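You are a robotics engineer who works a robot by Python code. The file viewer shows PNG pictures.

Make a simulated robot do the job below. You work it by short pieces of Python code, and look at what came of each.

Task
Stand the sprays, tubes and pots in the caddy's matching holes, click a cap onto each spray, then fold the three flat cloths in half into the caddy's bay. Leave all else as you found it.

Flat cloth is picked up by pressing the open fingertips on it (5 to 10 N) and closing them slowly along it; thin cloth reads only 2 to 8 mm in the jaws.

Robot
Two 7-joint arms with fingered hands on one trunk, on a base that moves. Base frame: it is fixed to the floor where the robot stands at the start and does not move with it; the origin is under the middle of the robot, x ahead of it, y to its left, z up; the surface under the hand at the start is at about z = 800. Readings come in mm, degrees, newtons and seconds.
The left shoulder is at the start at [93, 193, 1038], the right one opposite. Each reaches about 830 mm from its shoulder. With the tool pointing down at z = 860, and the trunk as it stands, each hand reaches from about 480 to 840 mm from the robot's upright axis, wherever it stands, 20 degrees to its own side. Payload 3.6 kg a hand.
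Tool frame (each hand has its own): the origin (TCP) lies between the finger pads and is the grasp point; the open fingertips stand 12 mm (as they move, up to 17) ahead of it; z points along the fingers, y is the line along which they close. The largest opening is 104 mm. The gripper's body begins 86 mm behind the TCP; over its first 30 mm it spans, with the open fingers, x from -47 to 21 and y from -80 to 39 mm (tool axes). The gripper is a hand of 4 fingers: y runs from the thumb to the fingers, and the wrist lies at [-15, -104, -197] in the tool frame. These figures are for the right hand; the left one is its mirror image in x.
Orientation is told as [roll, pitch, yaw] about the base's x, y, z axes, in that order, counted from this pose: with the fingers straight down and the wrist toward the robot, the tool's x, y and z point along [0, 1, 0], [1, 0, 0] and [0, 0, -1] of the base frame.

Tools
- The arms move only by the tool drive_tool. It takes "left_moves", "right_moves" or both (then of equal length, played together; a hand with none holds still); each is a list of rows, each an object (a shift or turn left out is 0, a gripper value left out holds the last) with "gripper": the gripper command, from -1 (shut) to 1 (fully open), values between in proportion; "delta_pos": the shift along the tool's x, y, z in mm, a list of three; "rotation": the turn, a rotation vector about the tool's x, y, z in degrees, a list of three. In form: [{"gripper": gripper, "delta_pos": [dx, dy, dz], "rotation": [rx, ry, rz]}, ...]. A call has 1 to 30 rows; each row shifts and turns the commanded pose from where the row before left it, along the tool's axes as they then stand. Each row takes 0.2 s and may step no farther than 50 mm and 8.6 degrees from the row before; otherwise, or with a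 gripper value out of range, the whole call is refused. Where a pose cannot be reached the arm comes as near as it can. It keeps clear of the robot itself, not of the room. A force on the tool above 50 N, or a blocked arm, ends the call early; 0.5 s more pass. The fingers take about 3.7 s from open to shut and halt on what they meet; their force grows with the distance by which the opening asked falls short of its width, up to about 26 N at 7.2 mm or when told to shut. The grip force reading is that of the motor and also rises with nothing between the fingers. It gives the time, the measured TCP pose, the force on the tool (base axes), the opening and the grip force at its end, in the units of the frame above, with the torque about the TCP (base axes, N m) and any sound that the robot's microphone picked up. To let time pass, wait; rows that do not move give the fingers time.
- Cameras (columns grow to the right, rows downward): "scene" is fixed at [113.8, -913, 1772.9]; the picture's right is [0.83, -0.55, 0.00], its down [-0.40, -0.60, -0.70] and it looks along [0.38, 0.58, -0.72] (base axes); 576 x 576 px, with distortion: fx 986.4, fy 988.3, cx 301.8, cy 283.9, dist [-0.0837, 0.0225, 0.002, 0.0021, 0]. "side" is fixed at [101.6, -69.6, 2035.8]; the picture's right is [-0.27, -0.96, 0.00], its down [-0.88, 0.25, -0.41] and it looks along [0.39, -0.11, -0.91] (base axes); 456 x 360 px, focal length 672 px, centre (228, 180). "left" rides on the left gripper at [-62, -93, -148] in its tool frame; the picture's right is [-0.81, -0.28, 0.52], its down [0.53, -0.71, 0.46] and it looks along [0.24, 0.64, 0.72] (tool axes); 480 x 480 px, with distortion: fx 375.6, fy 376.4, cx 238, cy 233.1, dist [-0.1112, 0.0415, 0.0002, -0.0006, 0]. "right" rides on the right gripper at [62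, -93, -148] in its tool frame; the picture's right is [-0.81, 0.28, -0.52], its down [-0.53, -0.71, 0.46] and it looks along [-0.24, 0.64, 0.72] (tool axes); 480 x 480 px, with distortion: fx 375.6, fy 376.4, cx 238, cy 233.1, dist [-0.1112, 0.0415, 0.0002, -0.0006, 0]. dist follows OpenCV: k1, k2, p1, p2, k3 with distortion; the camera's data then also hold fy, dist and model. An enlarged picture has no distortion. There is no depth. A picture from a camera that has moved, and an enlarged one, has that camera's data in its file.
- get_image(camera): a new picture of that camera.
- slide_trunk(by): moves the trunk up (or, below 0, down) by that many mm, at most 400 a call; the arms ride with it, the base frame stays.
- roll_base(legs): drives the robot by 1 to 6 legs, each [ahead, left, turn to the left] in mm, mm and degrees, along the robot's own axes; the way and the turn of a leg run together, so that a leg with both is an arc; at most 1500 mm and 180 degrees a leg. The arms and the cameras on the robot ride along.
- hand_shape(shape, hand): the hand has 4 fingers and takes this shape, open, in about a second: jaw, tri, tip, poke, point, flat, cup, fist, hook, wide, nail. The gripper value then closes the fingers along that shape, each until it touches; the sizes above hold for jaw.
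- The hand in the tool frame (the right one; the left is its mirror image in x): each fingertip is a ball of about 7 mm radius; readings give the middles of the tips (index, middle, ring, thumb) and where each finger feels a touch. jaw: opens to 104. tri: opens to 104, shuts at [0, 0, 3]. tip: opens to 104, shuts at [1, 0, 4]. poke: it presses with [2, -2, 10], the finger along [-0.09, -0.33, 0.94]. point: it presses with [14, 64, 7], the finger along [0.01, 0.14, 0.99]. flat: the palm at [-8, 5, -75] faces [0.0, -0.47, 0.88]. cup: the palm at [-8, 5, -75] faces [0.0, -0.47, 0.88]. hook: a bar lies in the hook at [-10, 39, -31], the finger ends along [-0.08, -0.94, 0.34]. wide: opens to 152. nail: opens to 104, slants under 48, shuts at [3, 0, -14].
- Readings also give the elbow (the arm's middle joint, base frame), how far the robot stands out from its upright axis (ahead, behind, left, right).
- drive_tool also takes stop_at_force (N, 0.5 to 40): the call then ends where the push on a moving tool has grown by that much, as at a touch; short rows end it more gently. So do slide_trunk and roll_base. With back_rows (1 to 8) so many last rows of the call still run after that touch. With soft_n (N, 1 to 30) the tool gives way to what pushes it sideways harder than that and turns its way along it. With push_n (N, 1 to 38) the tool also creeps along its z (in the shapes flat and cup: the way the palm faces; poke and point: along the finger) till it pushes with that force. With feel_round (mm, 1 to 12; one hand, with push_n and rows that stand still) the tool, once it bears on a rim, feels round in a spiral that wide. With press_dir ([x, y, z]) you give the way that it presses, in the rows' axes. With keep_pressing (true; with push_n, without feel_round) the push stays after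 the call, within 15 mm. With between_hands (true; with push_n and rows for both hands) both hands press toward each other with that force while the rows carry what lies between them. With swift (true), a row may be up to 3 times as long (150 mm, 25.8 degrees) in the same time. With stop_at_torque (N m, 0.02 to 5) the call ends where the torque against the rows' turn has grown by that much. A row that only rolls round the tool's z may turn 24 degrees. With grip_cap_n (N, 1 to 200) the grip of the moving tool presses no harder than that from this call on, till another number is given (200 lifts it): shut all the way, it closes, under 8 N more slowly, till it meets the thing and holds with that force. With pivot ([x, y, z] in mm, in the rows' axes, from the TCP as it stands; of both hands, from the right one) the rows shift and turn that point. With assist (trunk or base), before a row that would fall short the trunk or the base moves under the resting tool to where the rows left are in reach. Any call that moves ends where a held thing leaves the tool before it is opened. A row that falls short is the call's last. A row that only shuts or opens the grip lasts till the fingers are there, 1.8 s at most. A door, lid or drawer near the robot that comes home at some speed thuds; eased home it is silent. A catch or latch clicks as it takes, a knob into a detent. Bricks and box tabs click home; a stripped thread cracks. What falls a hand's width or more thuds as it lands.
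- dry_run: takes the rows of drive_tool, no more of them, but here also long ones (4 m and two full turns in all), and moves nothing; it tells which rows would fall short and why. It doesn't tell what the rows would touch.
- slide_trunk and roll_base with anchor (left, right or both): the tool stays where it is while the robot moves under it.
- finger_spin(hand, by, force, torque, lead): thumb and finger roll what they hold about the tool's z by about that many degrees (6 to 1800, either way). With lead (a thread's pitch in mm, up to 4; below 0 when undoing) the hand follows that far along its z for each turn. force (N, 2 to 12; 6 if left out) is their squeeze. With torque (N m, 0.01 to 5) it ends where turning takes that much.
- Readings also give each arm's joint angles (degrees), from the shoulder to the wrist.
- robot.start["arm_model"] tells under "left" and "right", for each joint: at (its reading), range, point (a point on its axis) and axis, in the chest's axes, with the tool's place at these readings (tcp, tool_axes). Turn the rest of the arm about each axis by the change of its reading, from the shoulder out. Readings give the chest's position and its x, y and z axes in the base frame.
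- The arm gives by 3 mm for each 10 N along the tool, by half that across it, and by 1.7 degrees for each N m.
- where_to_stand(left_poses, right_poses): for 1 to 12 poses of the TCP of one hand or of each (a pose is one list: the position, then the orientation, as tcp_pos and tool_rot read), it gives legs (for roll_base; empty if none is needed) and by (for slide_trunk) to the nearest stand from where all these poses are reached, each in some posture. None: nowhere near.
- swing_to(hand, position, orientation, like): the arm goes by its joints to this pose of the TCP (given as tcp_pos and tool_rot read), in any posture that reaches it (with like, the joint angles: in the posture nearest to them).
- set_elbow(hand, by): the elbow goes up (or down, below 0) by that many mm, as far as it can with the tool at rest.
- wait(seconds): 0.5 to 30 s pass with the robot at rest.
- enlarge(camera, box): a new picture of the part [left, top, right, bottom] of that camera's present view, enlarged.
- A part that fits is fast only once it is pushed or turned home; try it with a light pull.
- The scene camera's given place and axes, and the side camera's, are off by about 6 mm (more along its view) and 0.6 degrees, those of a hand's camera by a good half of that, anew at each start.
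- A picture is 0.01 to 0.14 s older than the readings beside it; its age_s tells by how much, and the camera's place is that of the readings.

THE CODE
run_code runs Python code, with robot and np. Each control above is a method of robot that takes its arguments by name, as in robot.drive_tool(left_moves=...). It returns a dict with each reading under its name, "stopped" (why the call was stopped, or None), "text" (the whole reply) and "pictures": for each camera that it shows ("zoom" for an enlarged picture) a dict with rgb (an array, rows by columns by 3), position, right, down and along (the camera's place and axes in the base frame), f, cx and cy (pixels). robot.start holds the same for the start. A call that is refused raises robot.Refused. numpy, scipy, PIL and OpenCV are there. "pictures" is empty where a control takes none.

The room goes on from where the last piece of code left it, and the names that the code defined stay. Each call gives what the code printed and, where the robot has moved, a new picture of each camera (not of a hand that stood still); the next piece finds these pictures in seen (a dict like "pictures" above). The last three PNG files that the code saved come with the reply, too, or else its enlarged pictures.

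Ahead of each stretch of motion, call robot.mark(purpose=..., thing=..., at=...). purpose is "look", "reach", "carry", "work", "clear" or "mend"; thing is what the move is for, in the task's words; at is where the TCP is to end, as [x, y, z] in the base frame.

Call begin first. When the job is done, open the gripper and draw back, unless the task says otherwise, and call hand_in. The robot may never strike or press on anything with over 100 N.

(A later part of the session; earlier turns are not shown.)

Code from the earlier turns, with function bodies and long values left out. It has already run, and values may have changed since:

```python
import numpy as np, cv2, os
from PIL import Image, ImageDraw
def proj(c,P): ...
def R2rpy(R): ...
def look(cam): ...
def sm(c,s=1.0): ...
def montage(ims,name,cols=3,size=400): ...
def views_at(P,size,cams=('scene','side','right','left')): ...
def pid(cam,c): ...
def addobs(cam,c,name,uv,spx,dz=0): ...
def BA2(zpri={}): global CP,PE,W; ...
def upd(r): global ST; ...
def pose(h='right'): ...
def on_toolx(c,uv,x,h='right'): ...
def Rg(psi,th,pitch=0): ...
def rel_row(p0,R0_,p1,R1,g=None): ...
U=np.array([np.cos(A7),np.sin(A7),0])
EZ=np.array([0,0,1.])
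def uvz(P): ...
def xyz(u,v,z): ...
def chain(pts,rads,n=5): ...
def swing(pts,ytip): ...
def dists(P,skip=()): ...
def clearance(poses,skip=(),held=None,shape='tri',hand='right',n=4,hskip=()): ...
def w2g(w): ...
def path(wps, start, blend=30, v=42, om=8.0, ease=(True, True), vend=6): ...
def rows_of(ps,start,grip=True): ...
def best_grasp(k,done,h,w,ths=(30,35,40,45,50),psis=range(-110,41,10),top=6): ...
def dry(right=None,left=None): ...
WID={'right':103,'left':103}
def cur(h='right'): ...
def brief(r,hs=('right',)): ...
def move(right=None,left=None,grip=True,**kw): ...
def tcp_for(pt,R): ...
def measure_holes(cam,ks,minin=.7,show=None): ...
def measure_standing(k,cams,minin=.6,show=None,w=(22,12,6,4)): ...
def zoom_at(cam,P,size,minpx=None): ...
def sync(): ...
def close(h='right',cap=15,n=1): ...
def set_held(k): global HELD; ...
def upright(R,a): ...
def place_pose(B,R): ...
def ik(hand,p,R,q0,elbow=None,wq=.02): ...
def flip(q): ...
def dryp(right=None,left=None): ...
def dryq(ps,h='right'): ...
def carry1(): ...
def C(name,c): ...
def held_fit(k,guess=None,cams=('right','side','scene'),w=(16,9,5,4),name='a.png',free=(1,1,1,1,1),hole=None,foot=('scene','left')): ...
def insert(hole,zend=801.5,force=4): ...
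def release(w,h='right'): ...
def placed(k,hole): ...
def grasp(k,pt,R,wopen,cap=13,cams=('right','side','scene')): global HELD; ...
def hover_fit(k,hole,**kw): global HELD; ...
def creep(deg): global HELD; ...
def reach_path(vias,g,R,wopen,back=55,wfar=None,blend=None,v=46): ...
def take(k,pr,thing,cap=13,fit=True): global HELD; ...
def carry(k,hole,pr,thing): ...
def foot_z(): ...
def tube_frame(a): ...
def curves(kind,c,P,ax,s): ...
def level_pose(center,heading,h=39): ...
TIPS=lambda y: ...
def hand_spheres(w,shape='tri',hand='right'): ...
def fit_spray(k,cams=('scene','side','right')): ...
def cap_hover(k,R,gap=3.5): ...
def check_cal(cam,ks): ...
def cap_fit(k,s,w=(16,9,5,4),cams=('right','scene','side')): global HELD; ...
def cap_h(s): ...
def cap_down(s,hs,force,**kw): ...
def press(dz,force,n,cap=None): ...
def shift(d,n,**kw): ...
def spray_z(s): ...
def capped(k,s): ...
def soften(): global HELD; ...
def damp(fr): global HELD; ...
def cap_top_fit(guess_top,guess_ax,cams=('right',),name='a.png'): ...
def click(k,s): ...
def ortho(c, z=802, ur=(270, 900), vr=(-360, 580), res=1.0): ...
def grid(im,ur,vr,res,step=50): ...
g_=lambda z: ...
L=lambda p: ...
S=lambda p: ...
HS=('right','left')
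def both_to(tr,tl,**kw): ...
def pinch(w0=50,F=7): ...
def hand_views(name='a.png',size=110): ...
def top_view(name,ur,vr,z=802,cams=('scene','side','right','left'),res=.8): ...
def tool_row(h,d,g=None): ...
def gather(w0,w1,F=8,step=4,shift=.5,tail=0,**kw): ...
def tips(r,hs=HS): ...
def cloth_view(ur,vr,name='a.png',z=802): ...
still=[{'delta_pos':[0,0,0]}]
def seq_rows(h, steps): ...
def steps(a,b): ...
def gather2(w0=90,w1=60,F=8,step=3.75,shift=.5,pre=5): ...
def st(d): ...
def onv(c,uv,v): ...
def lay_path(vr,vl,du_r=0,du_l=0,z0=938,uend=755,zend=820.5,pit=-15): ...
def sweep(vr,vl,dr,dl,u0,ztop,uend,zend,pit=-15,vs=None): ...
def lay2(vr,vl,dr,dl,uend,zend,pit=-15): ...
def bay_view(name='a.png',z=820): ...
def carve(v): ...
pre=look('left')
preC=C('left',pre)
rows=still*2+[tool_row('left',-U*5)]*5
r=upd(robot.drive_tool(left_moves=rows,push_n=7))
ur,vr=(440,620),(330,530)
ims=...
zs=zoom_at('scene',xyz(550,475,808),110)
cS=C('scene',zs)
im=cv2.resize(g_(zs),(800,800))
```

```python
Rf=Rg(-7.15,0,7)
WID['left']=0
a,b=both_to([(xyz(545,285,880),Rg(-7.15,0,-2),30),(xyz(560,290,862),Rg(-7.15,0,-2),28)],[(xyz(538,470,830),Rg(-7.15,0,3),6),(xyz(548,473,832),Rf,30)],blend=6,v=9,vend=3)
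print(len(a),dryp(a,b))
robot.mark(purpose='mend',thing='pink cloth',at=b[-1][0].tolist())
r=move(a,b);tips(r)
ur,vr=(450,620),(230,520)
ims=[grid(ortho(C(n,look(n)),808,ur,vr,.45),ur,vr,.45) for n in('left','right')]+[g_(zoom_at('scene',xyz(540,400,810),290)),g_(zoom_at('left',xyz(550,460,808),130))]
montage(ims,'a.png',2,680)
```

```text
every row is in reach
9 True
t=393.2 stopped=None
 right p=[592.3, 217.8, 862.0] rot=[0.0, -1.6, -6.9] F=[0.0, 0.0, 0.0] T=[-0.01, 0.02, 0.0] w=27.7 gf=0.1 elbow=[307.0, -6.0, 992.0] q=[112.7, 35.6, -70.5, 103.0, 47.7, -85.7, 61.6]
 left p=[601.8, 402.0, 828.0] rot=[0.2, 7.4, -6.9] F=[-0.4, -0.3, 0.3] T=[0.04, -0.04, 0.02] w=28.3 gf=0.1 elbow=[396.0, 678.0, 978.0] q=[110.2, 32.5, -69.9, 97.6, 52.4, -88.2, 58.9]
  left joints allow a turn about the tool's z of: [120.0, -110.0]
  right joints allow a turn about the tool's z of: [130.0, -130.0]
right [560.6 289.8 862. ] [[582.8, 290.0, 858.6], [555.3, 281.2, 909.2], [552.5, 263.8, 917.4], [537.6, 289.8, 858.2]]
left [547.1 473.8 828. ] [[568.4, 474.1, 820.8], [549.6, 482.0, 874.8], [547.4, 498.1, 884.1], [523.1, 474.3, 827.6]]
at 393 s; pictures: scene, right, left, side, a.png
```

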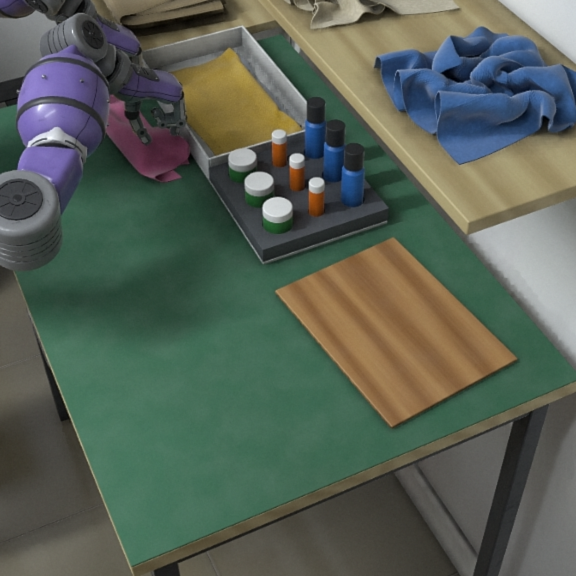

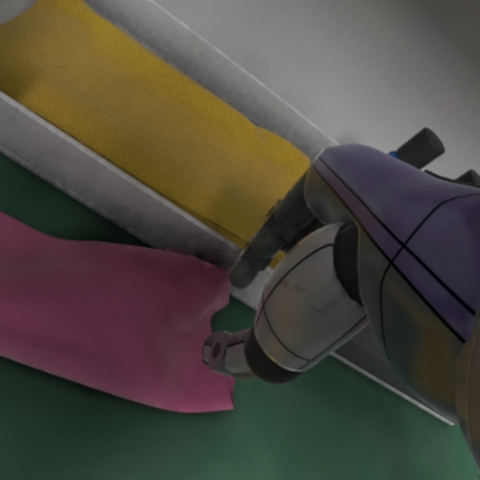

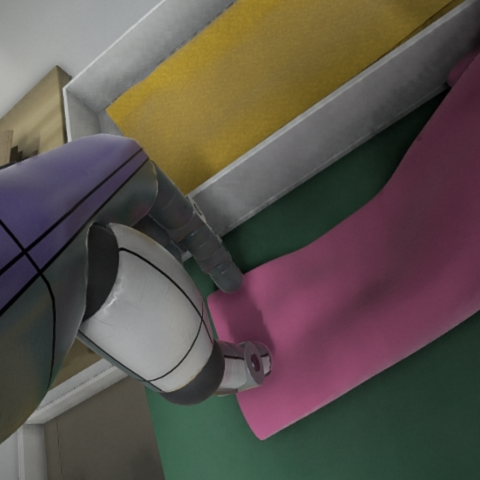

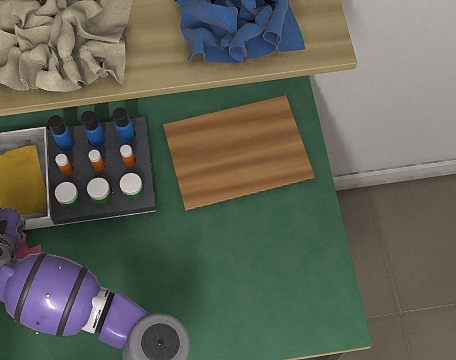

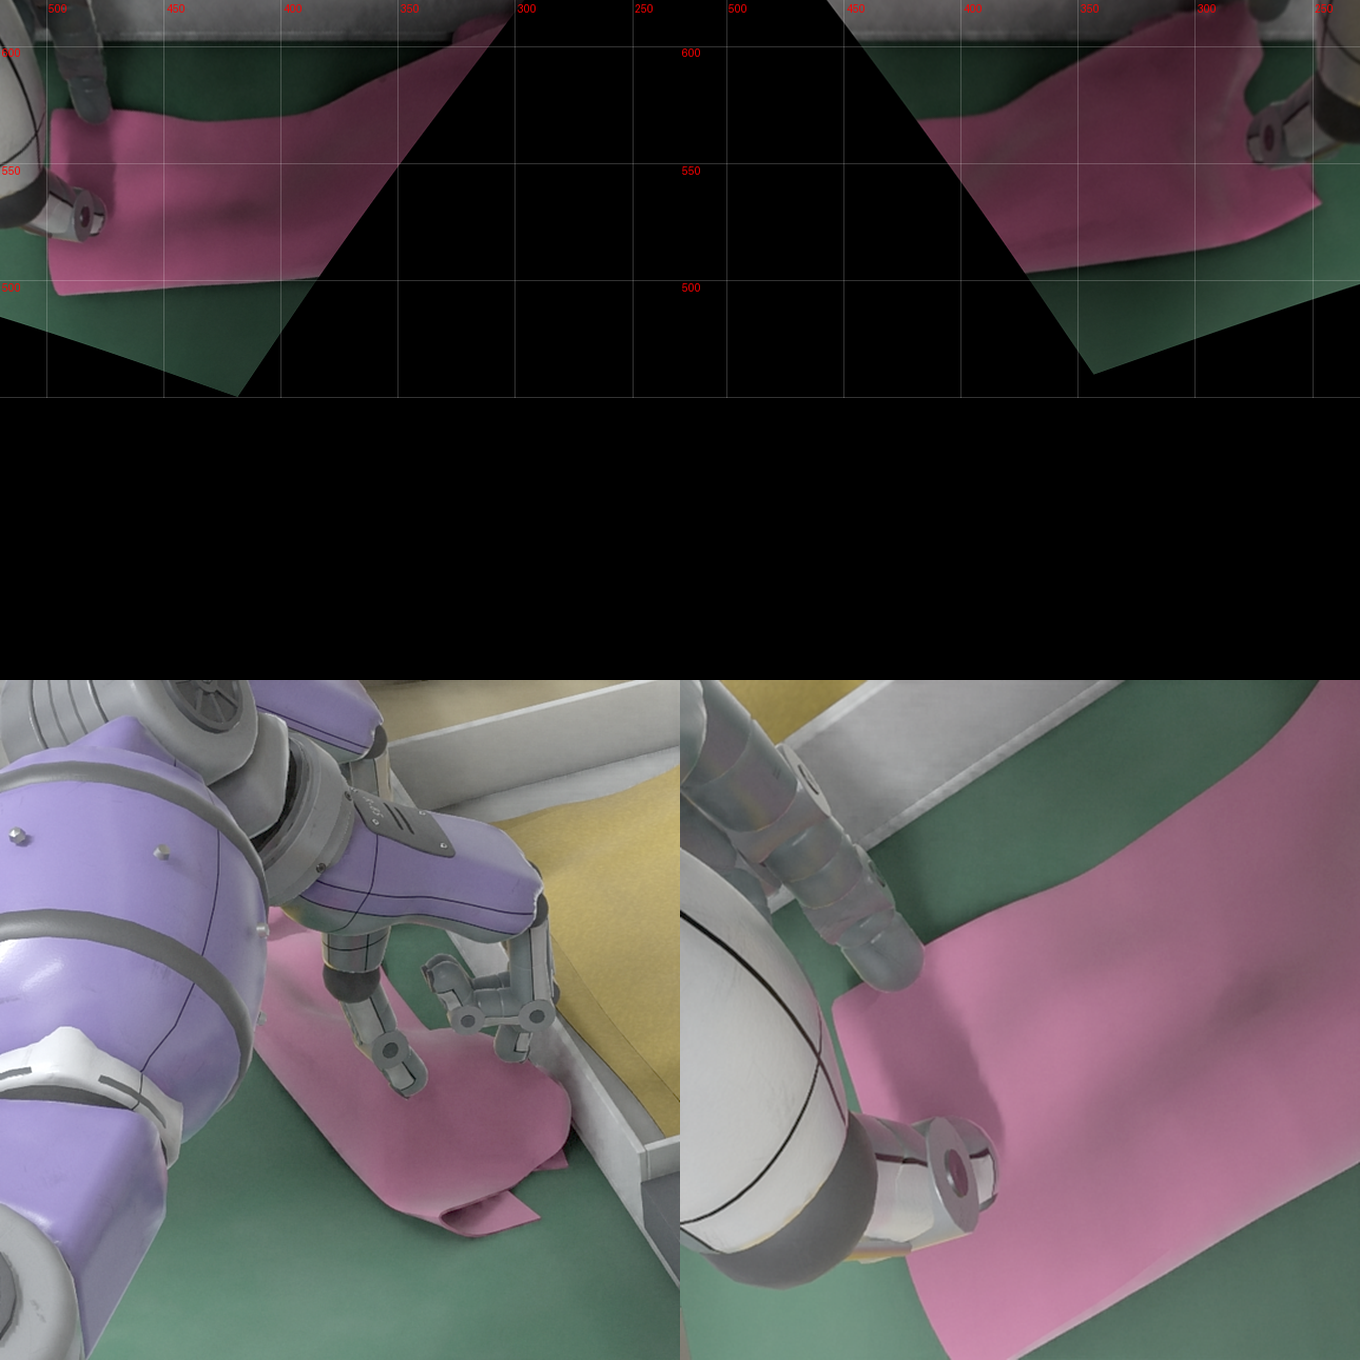

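```python
robot.mark(purpose='mend',thing='pink cloth',at=xyz(554,471,813).tolist())
b=path([(xyz(555,471,826),Rg(-7.15,0,5.5),29),(xyz(555,471,817),Rg(-7.15,0,5.5),29)],cur('left'),blend=4,v=7,vend=3)
r=move(None,b,grip=False)
r=upd(robot.drive_tool(left_moves=[{'delta_pos':[0,0,1.5]}]+still*5,push_n=7));brief(r,('left',));tips(r,('left',))
ims=[g_(zoom_at('left',pose('left')[0],100)),g_(look('left'))]
montage(ims,'a.png',2,640)
```

```text
t=394.3 stopped=None
 left p=[608.6, 398.0, 817.3] rot=[0.0, 5.9, -7.5] F=[0.0, 0.0, 0.3] T=[0.0, 0.0, 0.01] w=28.6 gf=0.1 elbow=[395.0, 675.0, 972.0] q=[109.0, 32.0, -70.4, 96.8, 50.2, -85.8, 58.6]
  left joints allow a turn about the tool's z of: [120.0, -110.0]
t=396.0 stopped=None
 left p=[608.5, 397.4, 813.5] rot=[-0.1, 5.3, -7.6] F=[-0.7, -0.7, 6.3] T=[-0.01, -0.09, -0.02] w=29.7 gf=0.0 elbow=[394.0, 677.0, 969.0] q=[108.3, 32.3, -70.5, 97.3, 49.2, -85.0, 59.0]
  left_mean force: [-0.2, -0.84, 6.36]
  left_touch: [[-2.6, 22.9, 11.9], None, None, None]
  right_mean force: [-0.11, -0.16, 0.02]
  left joints allow a turn about the tool's z of: [120.0, -110.0]
left [554.3 470.  813.5] [[574.5, 470.0, 807.1], [555.2, 478.5, 860.3], [552.9, 494.7, 869.4], [530.4, 470.8, 812.2]]
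at 396 s; pictures: scene, left, side, a.png
```

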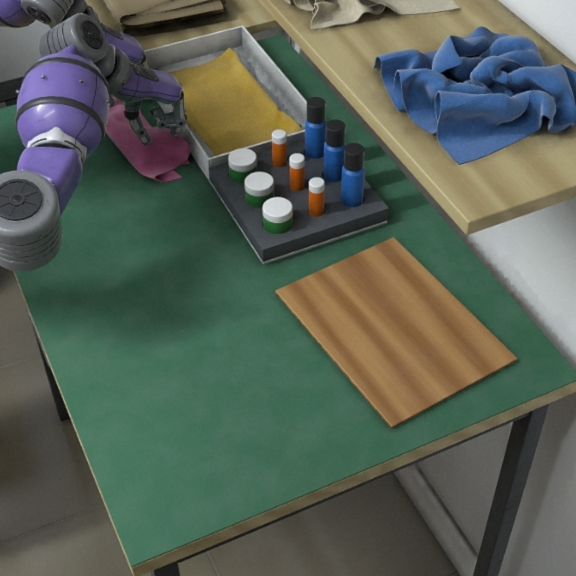

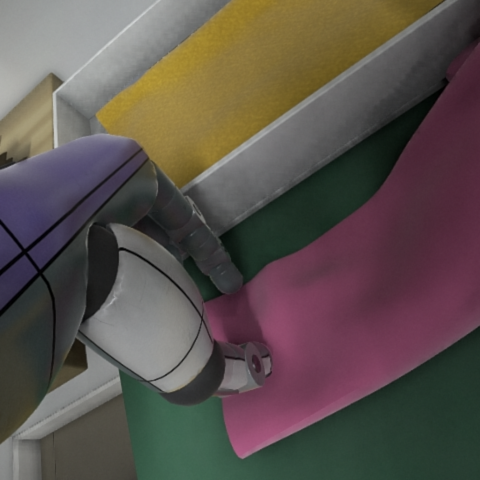

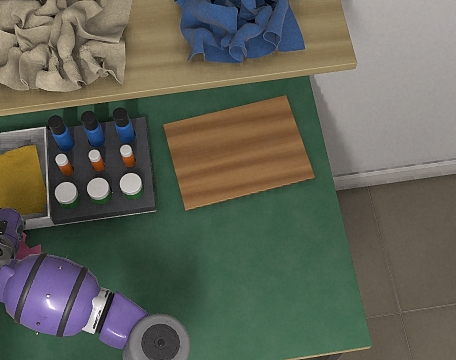

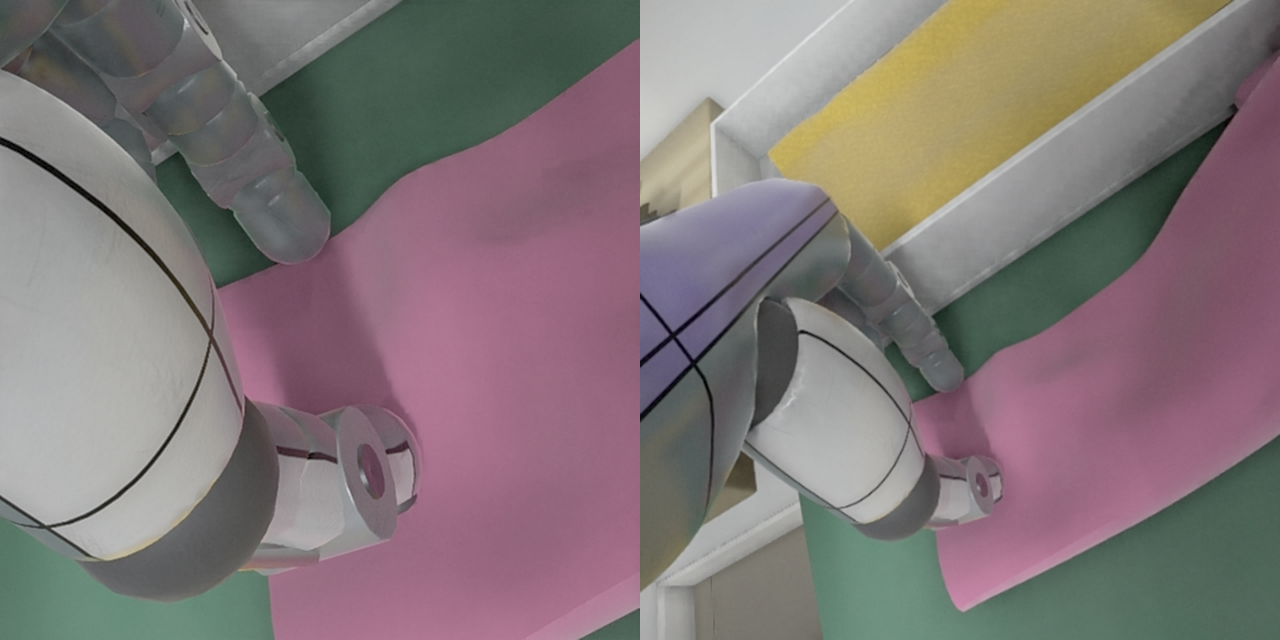

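```python
rows=[{'delta_pos':[0,0,.6],'rotation':[-.9,0,0]}]+still*1+[{'gripper':-1,'delta_pos':[0,0,.25],'rotation':[.6,0,0]}]*9
r=upd(robot.drive_tool(left_moves=rows,push_n=8.5,grip_cap_n=7.5));brief(r,('left',));tips(r,('left',))
ims=[g_(zoom_at('left',pose('left')[0],100)),g_(look('left')),g_(zoom_at('scene',pose('left')[0]+[0,0,15],150)),g_(look('right'))]
montage(ims,'a.png',2,640)
```

```text
t=398.5 stopped=None
 left p=[609.5, 397.2, 811.2] rot=[-0.1, 9.3, -7.1] F=[3.6, -1.8, 9.2] T=[-0.01, -0.1, -0.01] w=18.8 gf=7.7 elbow=[398.0, 667.0, 971.0] q=[108.9, 30.4, -69.9, 93.0, 52.6, -86.7, 56.7]
  left_touch: [[-3.7, 10.7, 9.1], None, None, None]
  left joints allow a turn about the tool's z of: [110.0, -100.0]
left [555.3 470.  811.2] [[565.1, 469.8, 807.9], [561.4, 477.9, 869.7], [561.7, 496.0, 876.8], [547.4, 469.4, 811.2]]
at 399 s; pictures: scene, left, side, a.png
```

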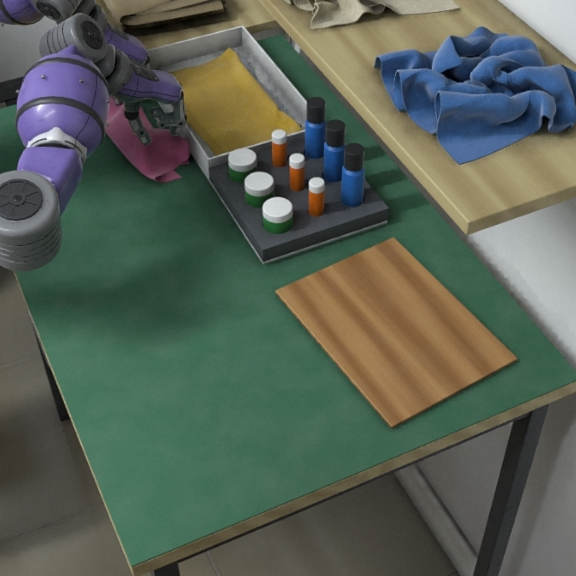

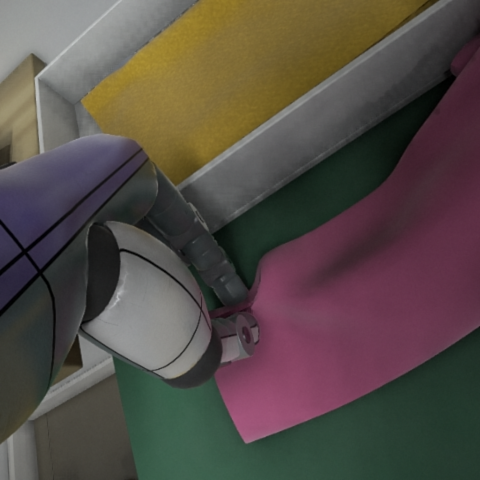

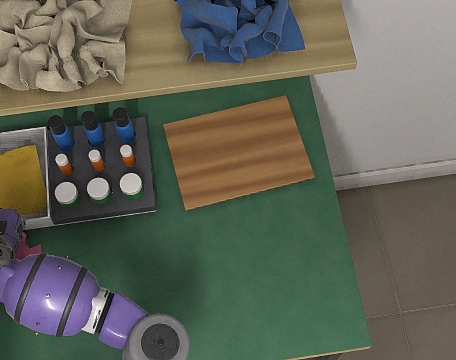

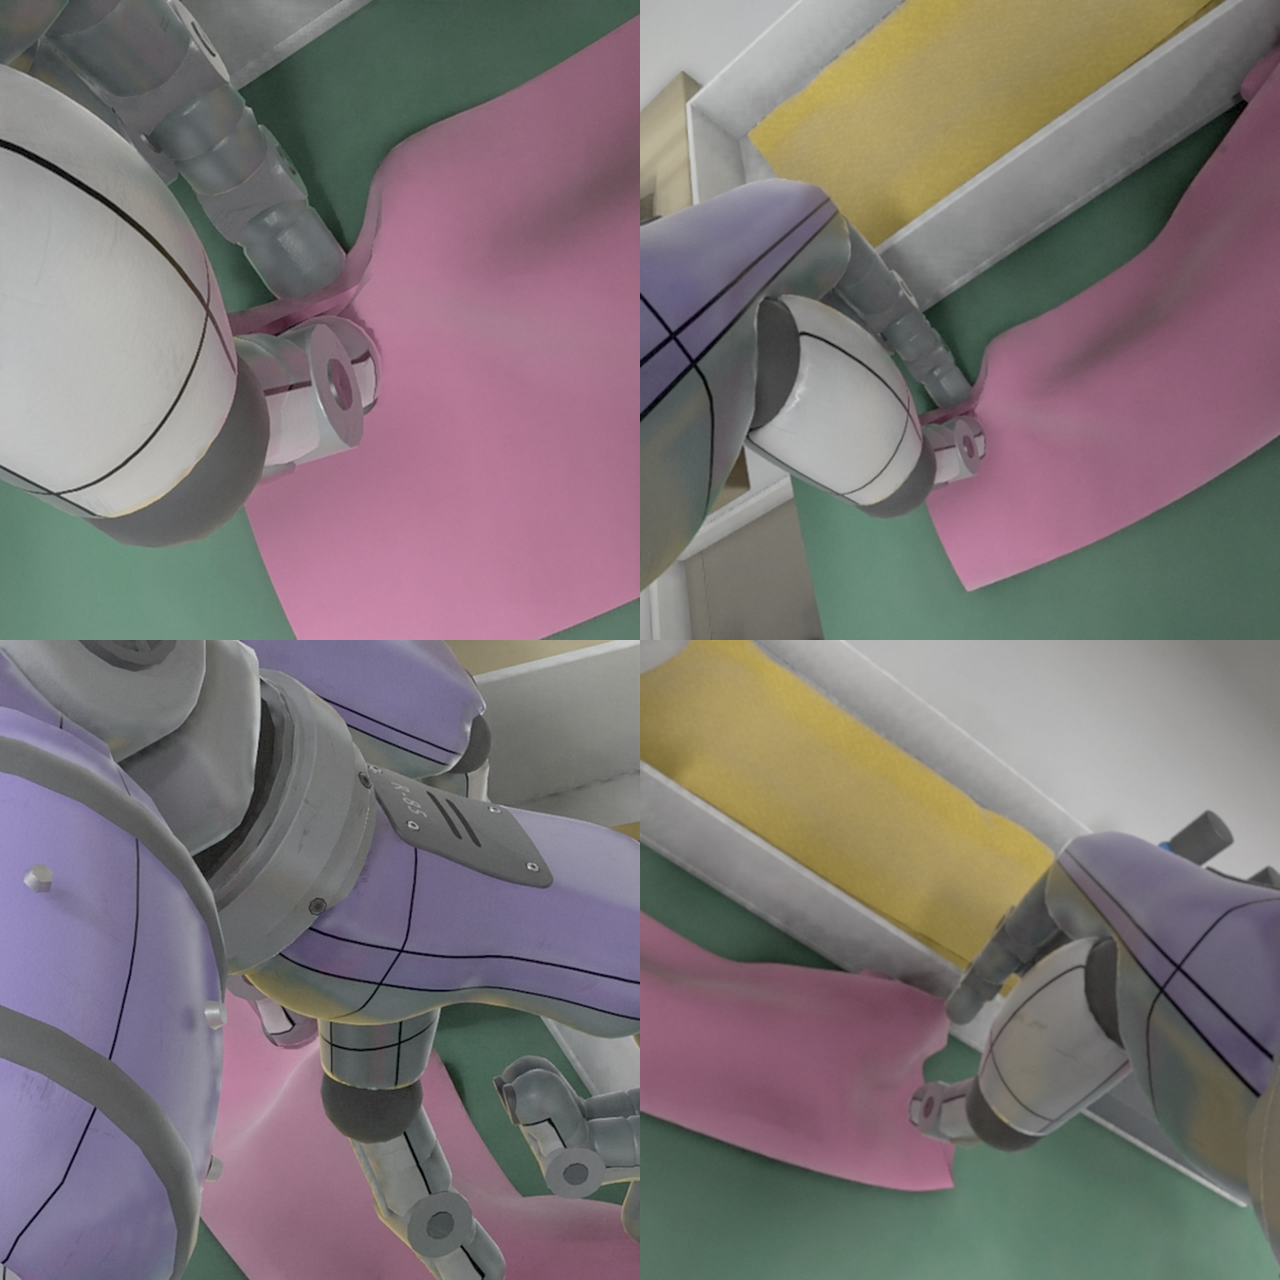

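```python
z=zoom_at('scene',xyz(560,380,820),380);Image.fromarray(z['rgb']).resize((900,900),Image.LANCZOS).save('b.png')
z2=zoom_at('side',xyz(560,380,820),380)
hand_views('a.png',120)
montage([g_(look('left')),g_(look('right'))]+([z2['rgb']] if z2 is not None else []),'c.png',2,600)
for h in HS: print(h,uvz(pose(h)[0]).round(1),np.round(R2rpy(pose(h)[1]),1),WID[h])
```

```text
right [560.2 290.4 861.7] [ 0.  -1.7 -6.9] 28.0
left [555.3 470.  811.2] [-0.1  9.3 -7.1] 30.0
at 399 s; pictures: b.png, a.png, c.png
```

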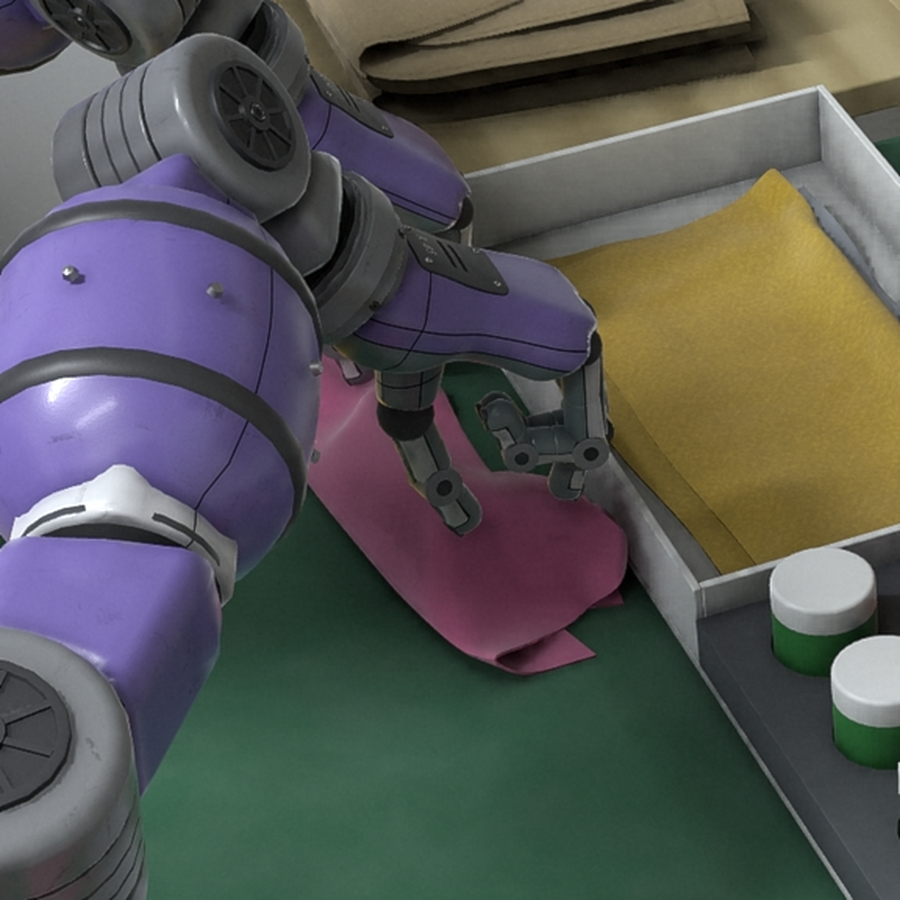

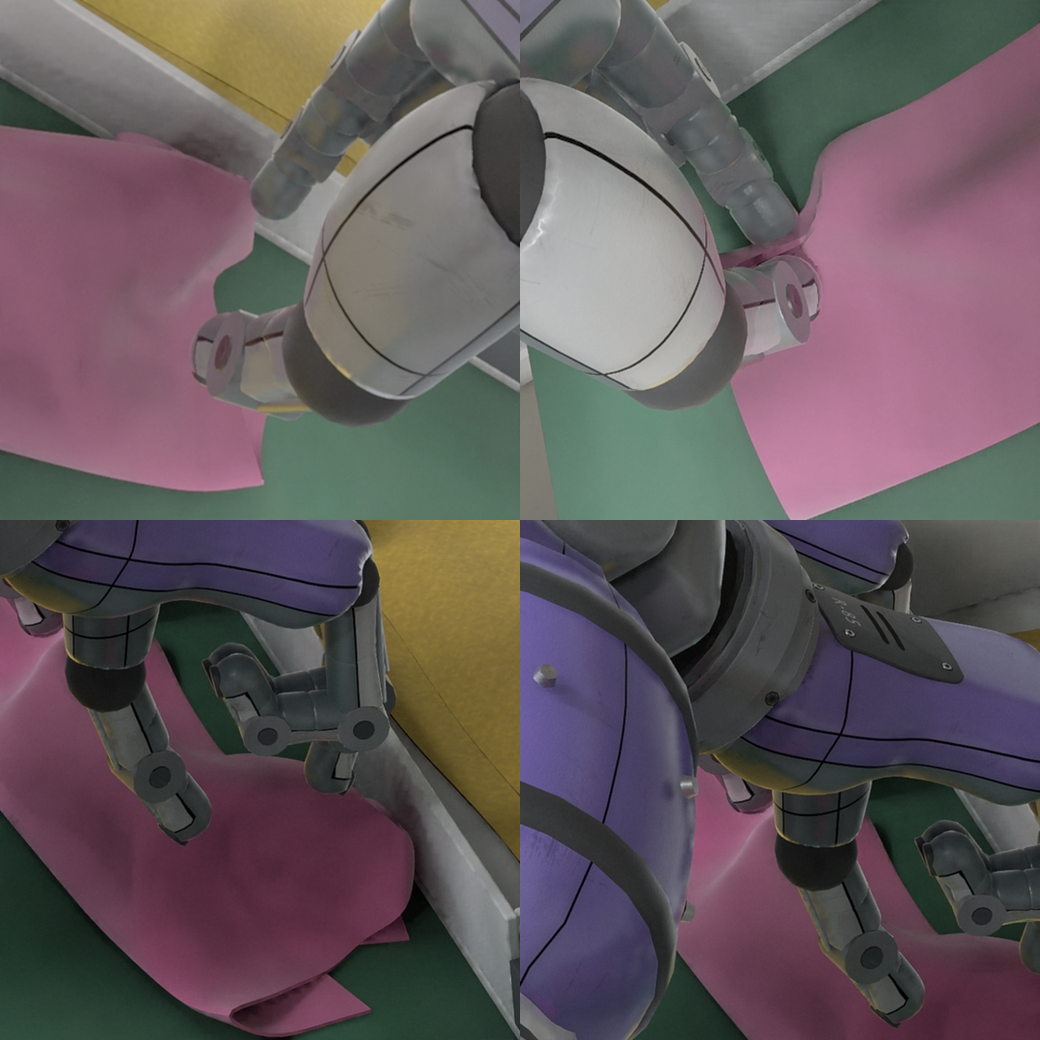

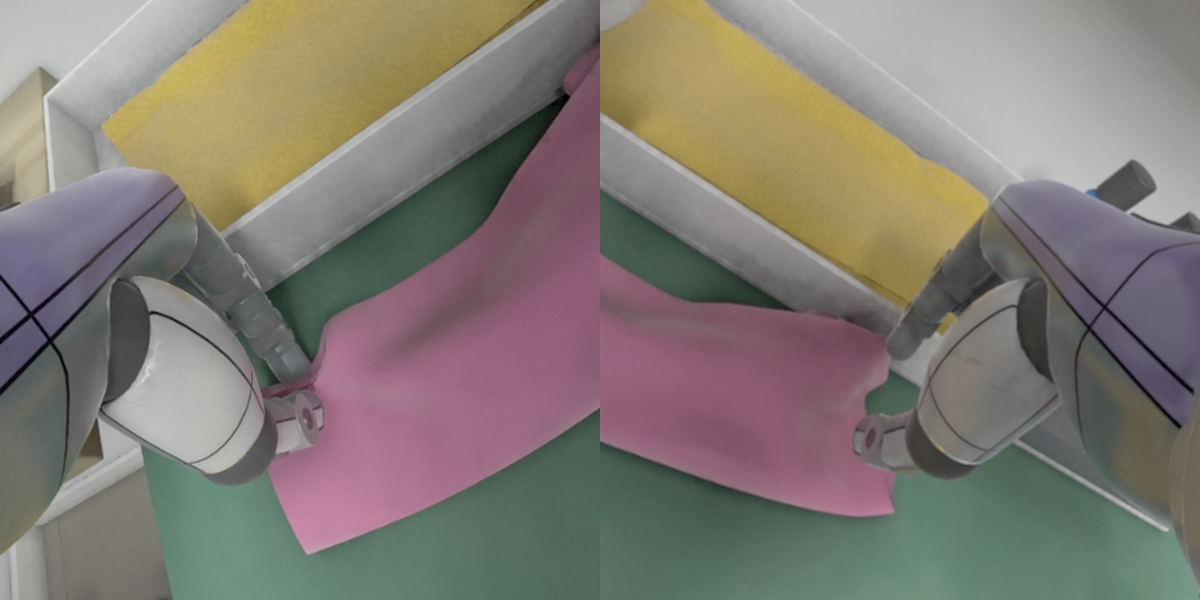

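```python
robot.mark(purpose='mend',thing='pink cloth',at=xyz(545,470,836).tolist())
r=upd(robot.drive_tool(left_moves=[{'gripper':-1,'delta_pos':[0,0,0]}]*3,grip_cap_n=11));brief(r,('left',));tips(r,('left',))
WID['left']=0
rows=seq_rows('left',[(EZ*3,0,0),(EZ*5-U*1,-1,0),(EZ*7-U*3,-2,0),(EZ*7-U*4,-2,0),(EZ*4-U*3,-1,0)])
r=upd(robot.drive_tool(left_moves=rows));brief(r,('left',));tips(r,('left',))
hand_views('a.png',120)
```

```text
t=399.2 stopped=None
 left p=[609.7, 397.4, 811.5] rot=[-0.1, 9.3, -7.1] F=[3.7, -2.3, 8.5] T=[0.02, -0.12, 0.0] w=15.1 gf=11.2 elbow=[398.0, 667.0, 971.0] q=[108.9, 30.5, -69.8, 93.0, 52.6, -86.7, 56.6]
  left_mean force: [3.67, -1.9, 8.71]
  left_touch: [[-4.1, 10.5, 10.9], None, None, None]
  right_mean force: [0.01, -0.03, 0.14]
  left joints allow a turn about the tool's z of: [110.0, -100.0]
left [555.5 470.2 811.5] [[564.8, 469.7, 807.7], [561.6, 478.1, 870.0], [561.9, 496.2, 877.1], [548.4, 469.5, 812.1]]
t=400.7 stopped=None
 left p=[596.7, 399.5, 832.5] rot=[-0.2, 4.1, -7.4] F=[-0.4, -0.1, 0.1] T=[0.01, -0.06, 0.0] w=10.4 gf=11.4 elbow=[392.0, 683.0, 973.0] q=[108.9, 33.5, -69.0, 101.9, 49.2, -88.2, 60.9]
  left joints allow a turn about the tool's z of: [130.0, -120.0]
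left [542.3 470.7 832.5] [[551.3, 468.8, 828.6], [543.2, 478.7, 891.3], [542.9, 496.8, 898.3], [535.0, 469.6, 832.2]]
at 401 s; pictures: scene, left, side, a.png
```

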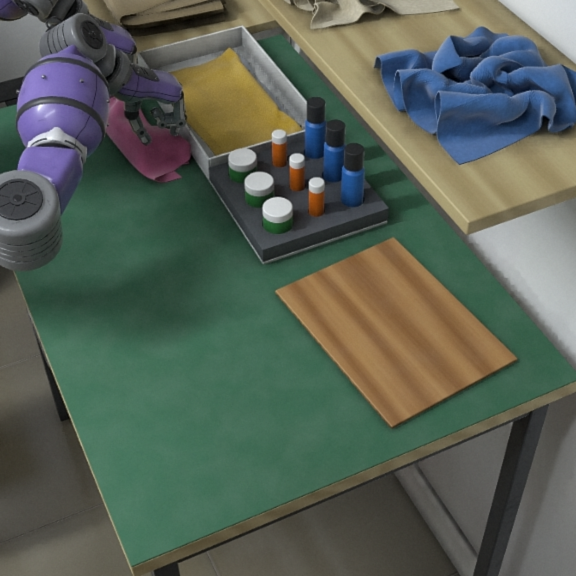

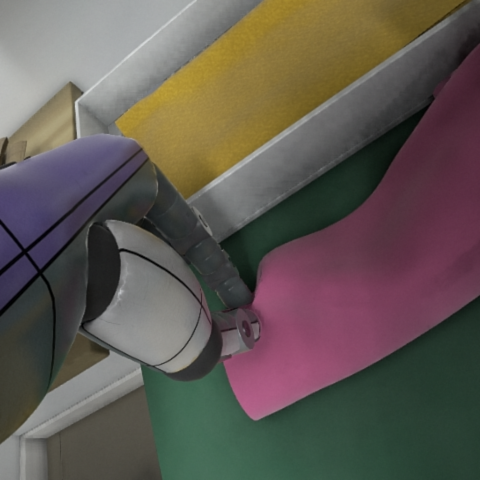

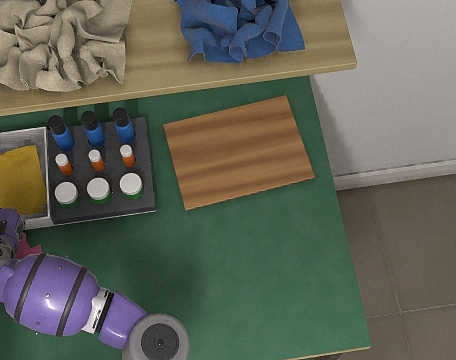

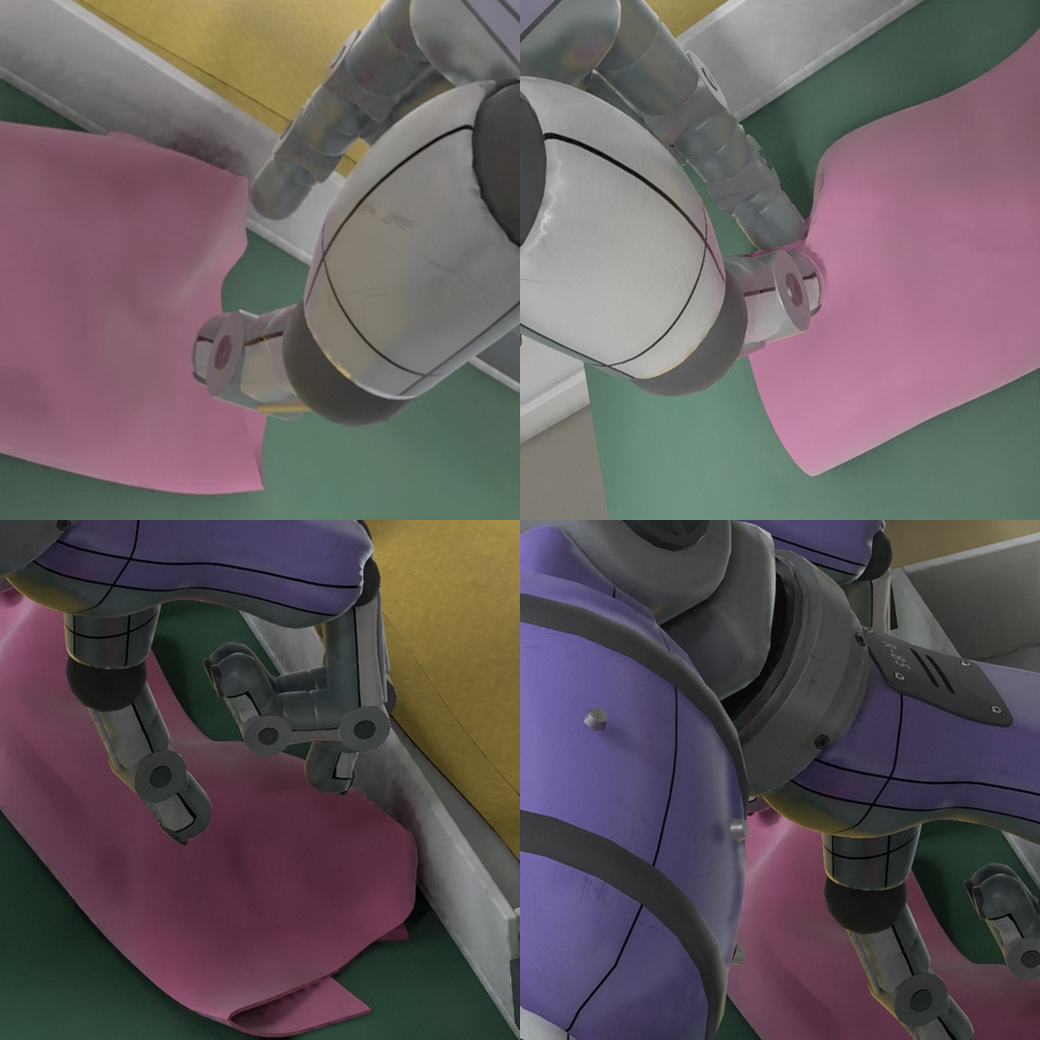

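```python
P0=xyz(575,305,830)
cs=zoom_at('scene',P0,170);cr=zoom_at('right',P0,150);cl=zoom_at('left',P0,150);cd=zoom_at('side',P0,170)
for n,c in(('s',cs),('r',cr),('l',cl),('d',cd)): print(n,None if c is None else c['rgb'].shape)
ims=[g_(c) for c in (cs,cr,cl,cd) if c is not None]
montage(ims,'a.png',2,640)
```

```text
s (576, 576, 3)
r (480, 480, 3)
l None
d (360, 456, 3)
at 401 s; pictures: a.png
```

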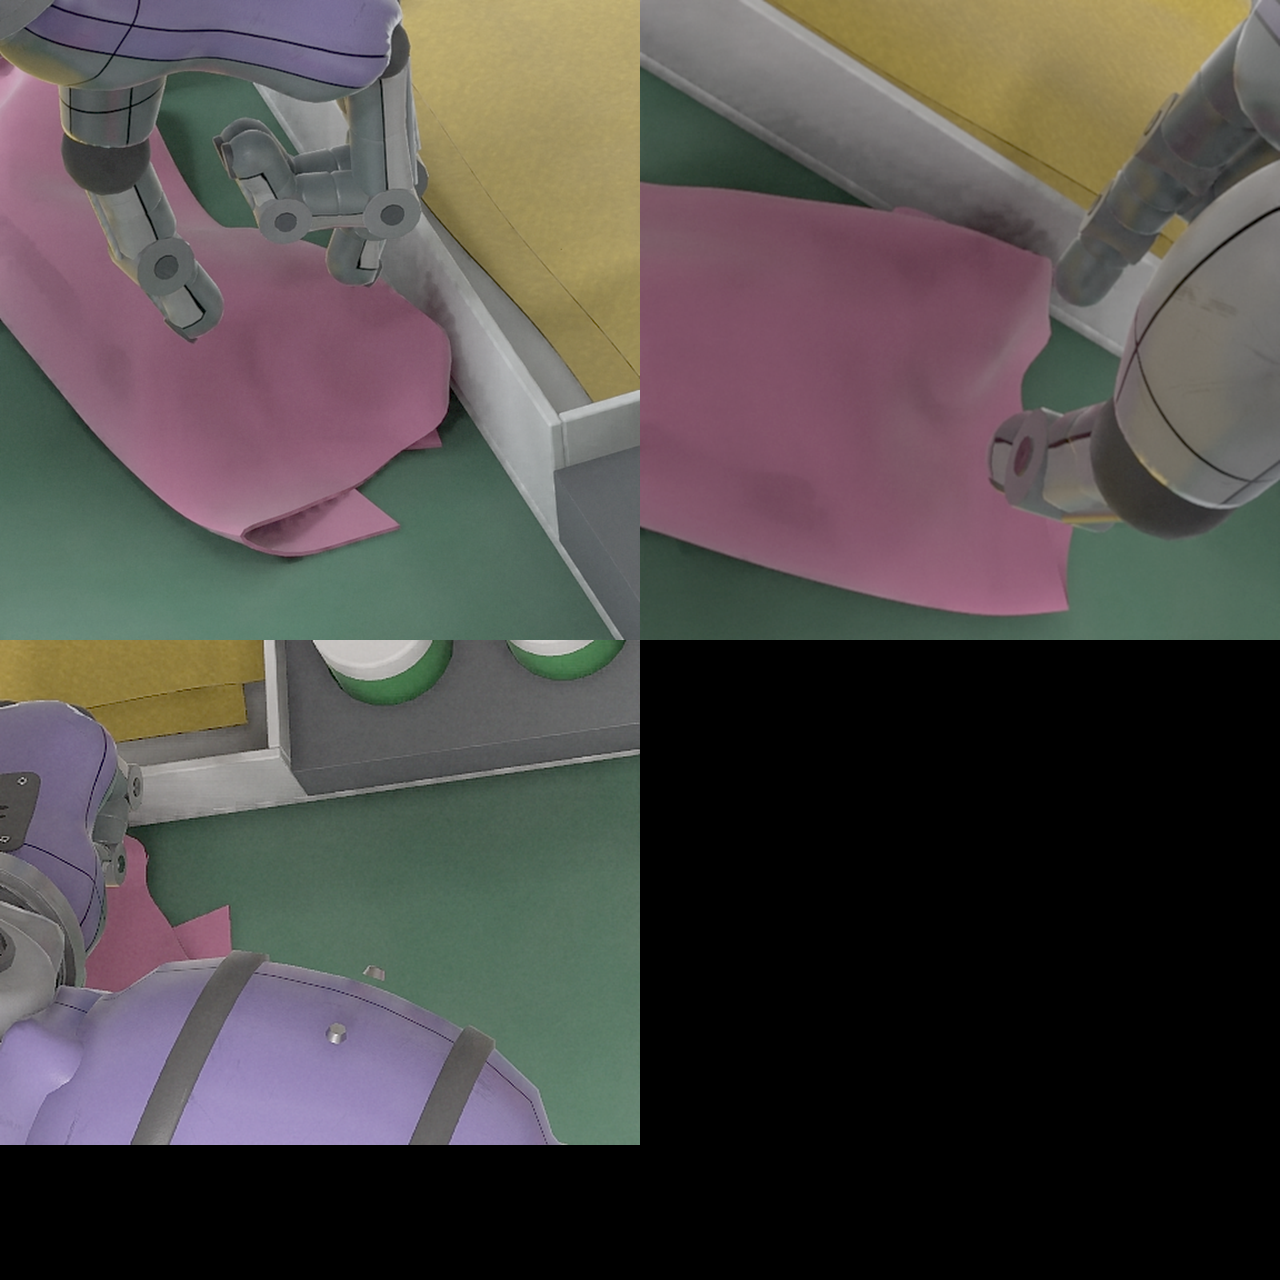

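```python
robot.mark(purpose='mend',thing='pink cloth',at=xyz(518,490,900).tolist())
ps=path([(xyz(532,476,865),Rg(-7.15,0,1),0),(xyz(518,490,900),Rg(-7.15,0,-2),0)],cur('left'),blend=20,v=12,vend=4)
if dryp(left=ps):
    r=move(None,ps,grip=False);tips(r,('left',))
    P0=xyz(565,320,840)
    cs=zoom_at('scene',P0,240);cr=zoom_at('right',P0,170)
    montage([g_(cs),g_(look('right')),g_(look('left')),g_(zoom_at('left',pose('left')[0],110))],'a.png',2,640)
```

```text
every row is in reach
t=402.8 stopped=None
 left p=[575.3, 422.1, 900.9] rot=[0.1, -2.1, -7.2] F=[-0.2, -0.3, 0.1] T=[0.03, -0.01, 0.02] w=10.1 gf=11.0 elbow=[385.0, 712.0, 1001.0] q=[113.8, 39.3, -65.4, 113.4, 51.2, -93.9, 63.8]
  left joints allow a turn about the tool's z of: [200.0, -140.0]
left [518.3 490.4 900.9] [[527.6, 488.6, 897.9], [512.7, 498.1, 959.4], [511.6, 516.2, 966.5], [511.0, 489.3, 899.8]]
at 403 s; pictures: scene, left, side, a.png
```

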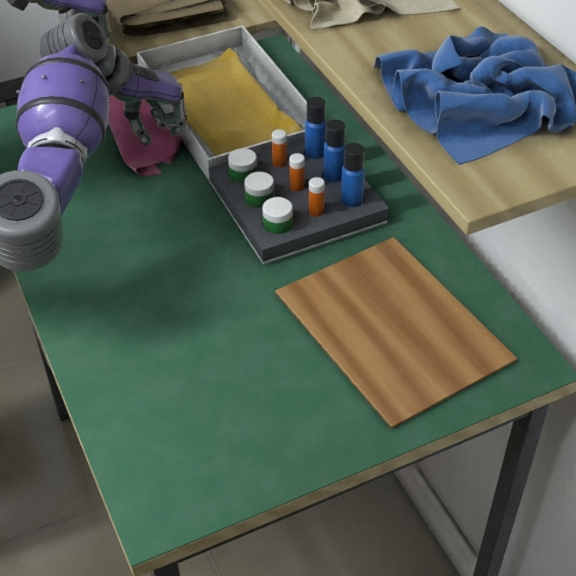

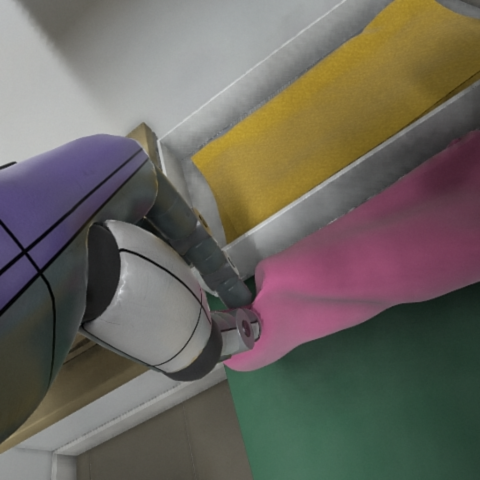

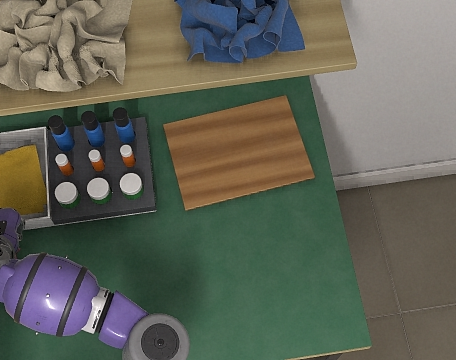

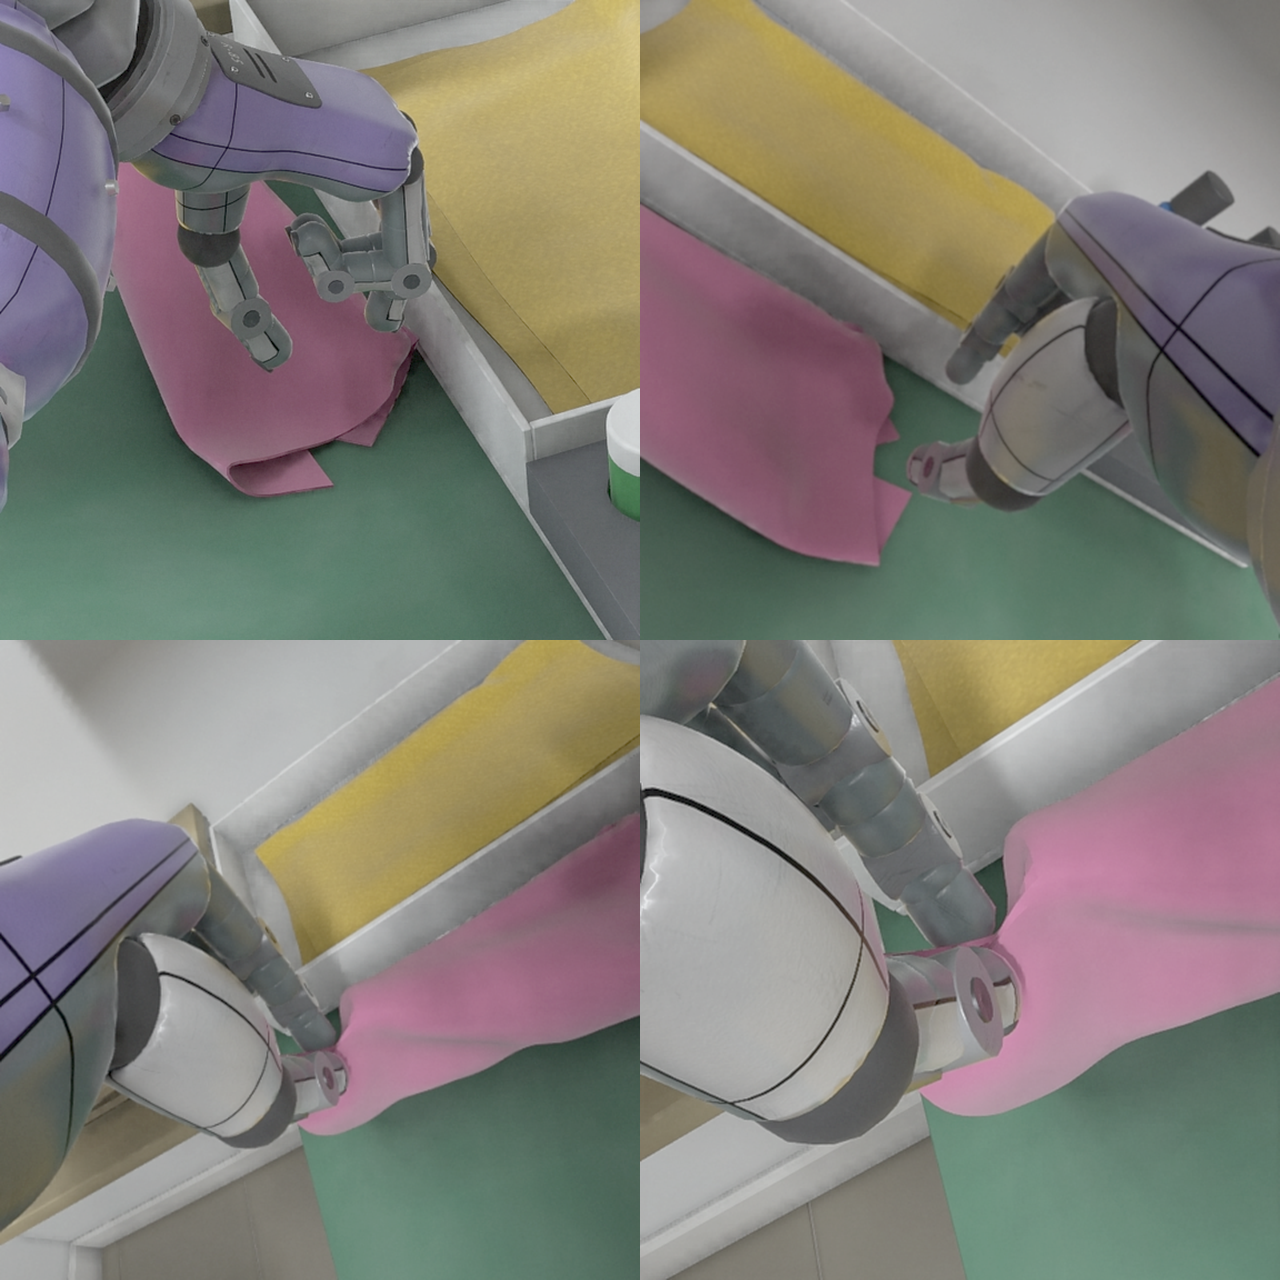

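```python
P0=xyz(560,295,815)
cs=zoom_at('scene',P0,130);cr=zoom_at('right',P0,130);cd=zoom_at('side',P0,130)
def tick(a,k=2,step=50):
    I=Image.fromarray(a).resize((a.shape[1]*k,a.shape[0]*k),Image.LANCZOS);d=ImageDraw.Draw(I,'RGBA')
    for x in range(0,a.shape[1],step): d.line([x*k,0,x*k,I.height],fill=(255,255,0,60));d.text((x*k+2,2),str(x),fill=(255,255,0))
    for y in range(0,a.shape[0],step): d.line([0,y*k,I.width,y*k],fill=(255,255,0,60));d.text((2,y*k+2),str(y),fill=(255,255,0))
    return I
tick(g_(cs)).save('a.png');tick(g_(cr)).save('b.png');tick(g_(cd)).save('c.png')
```

```text
at 403 s; pictures: a.png, b.png, c.png
```

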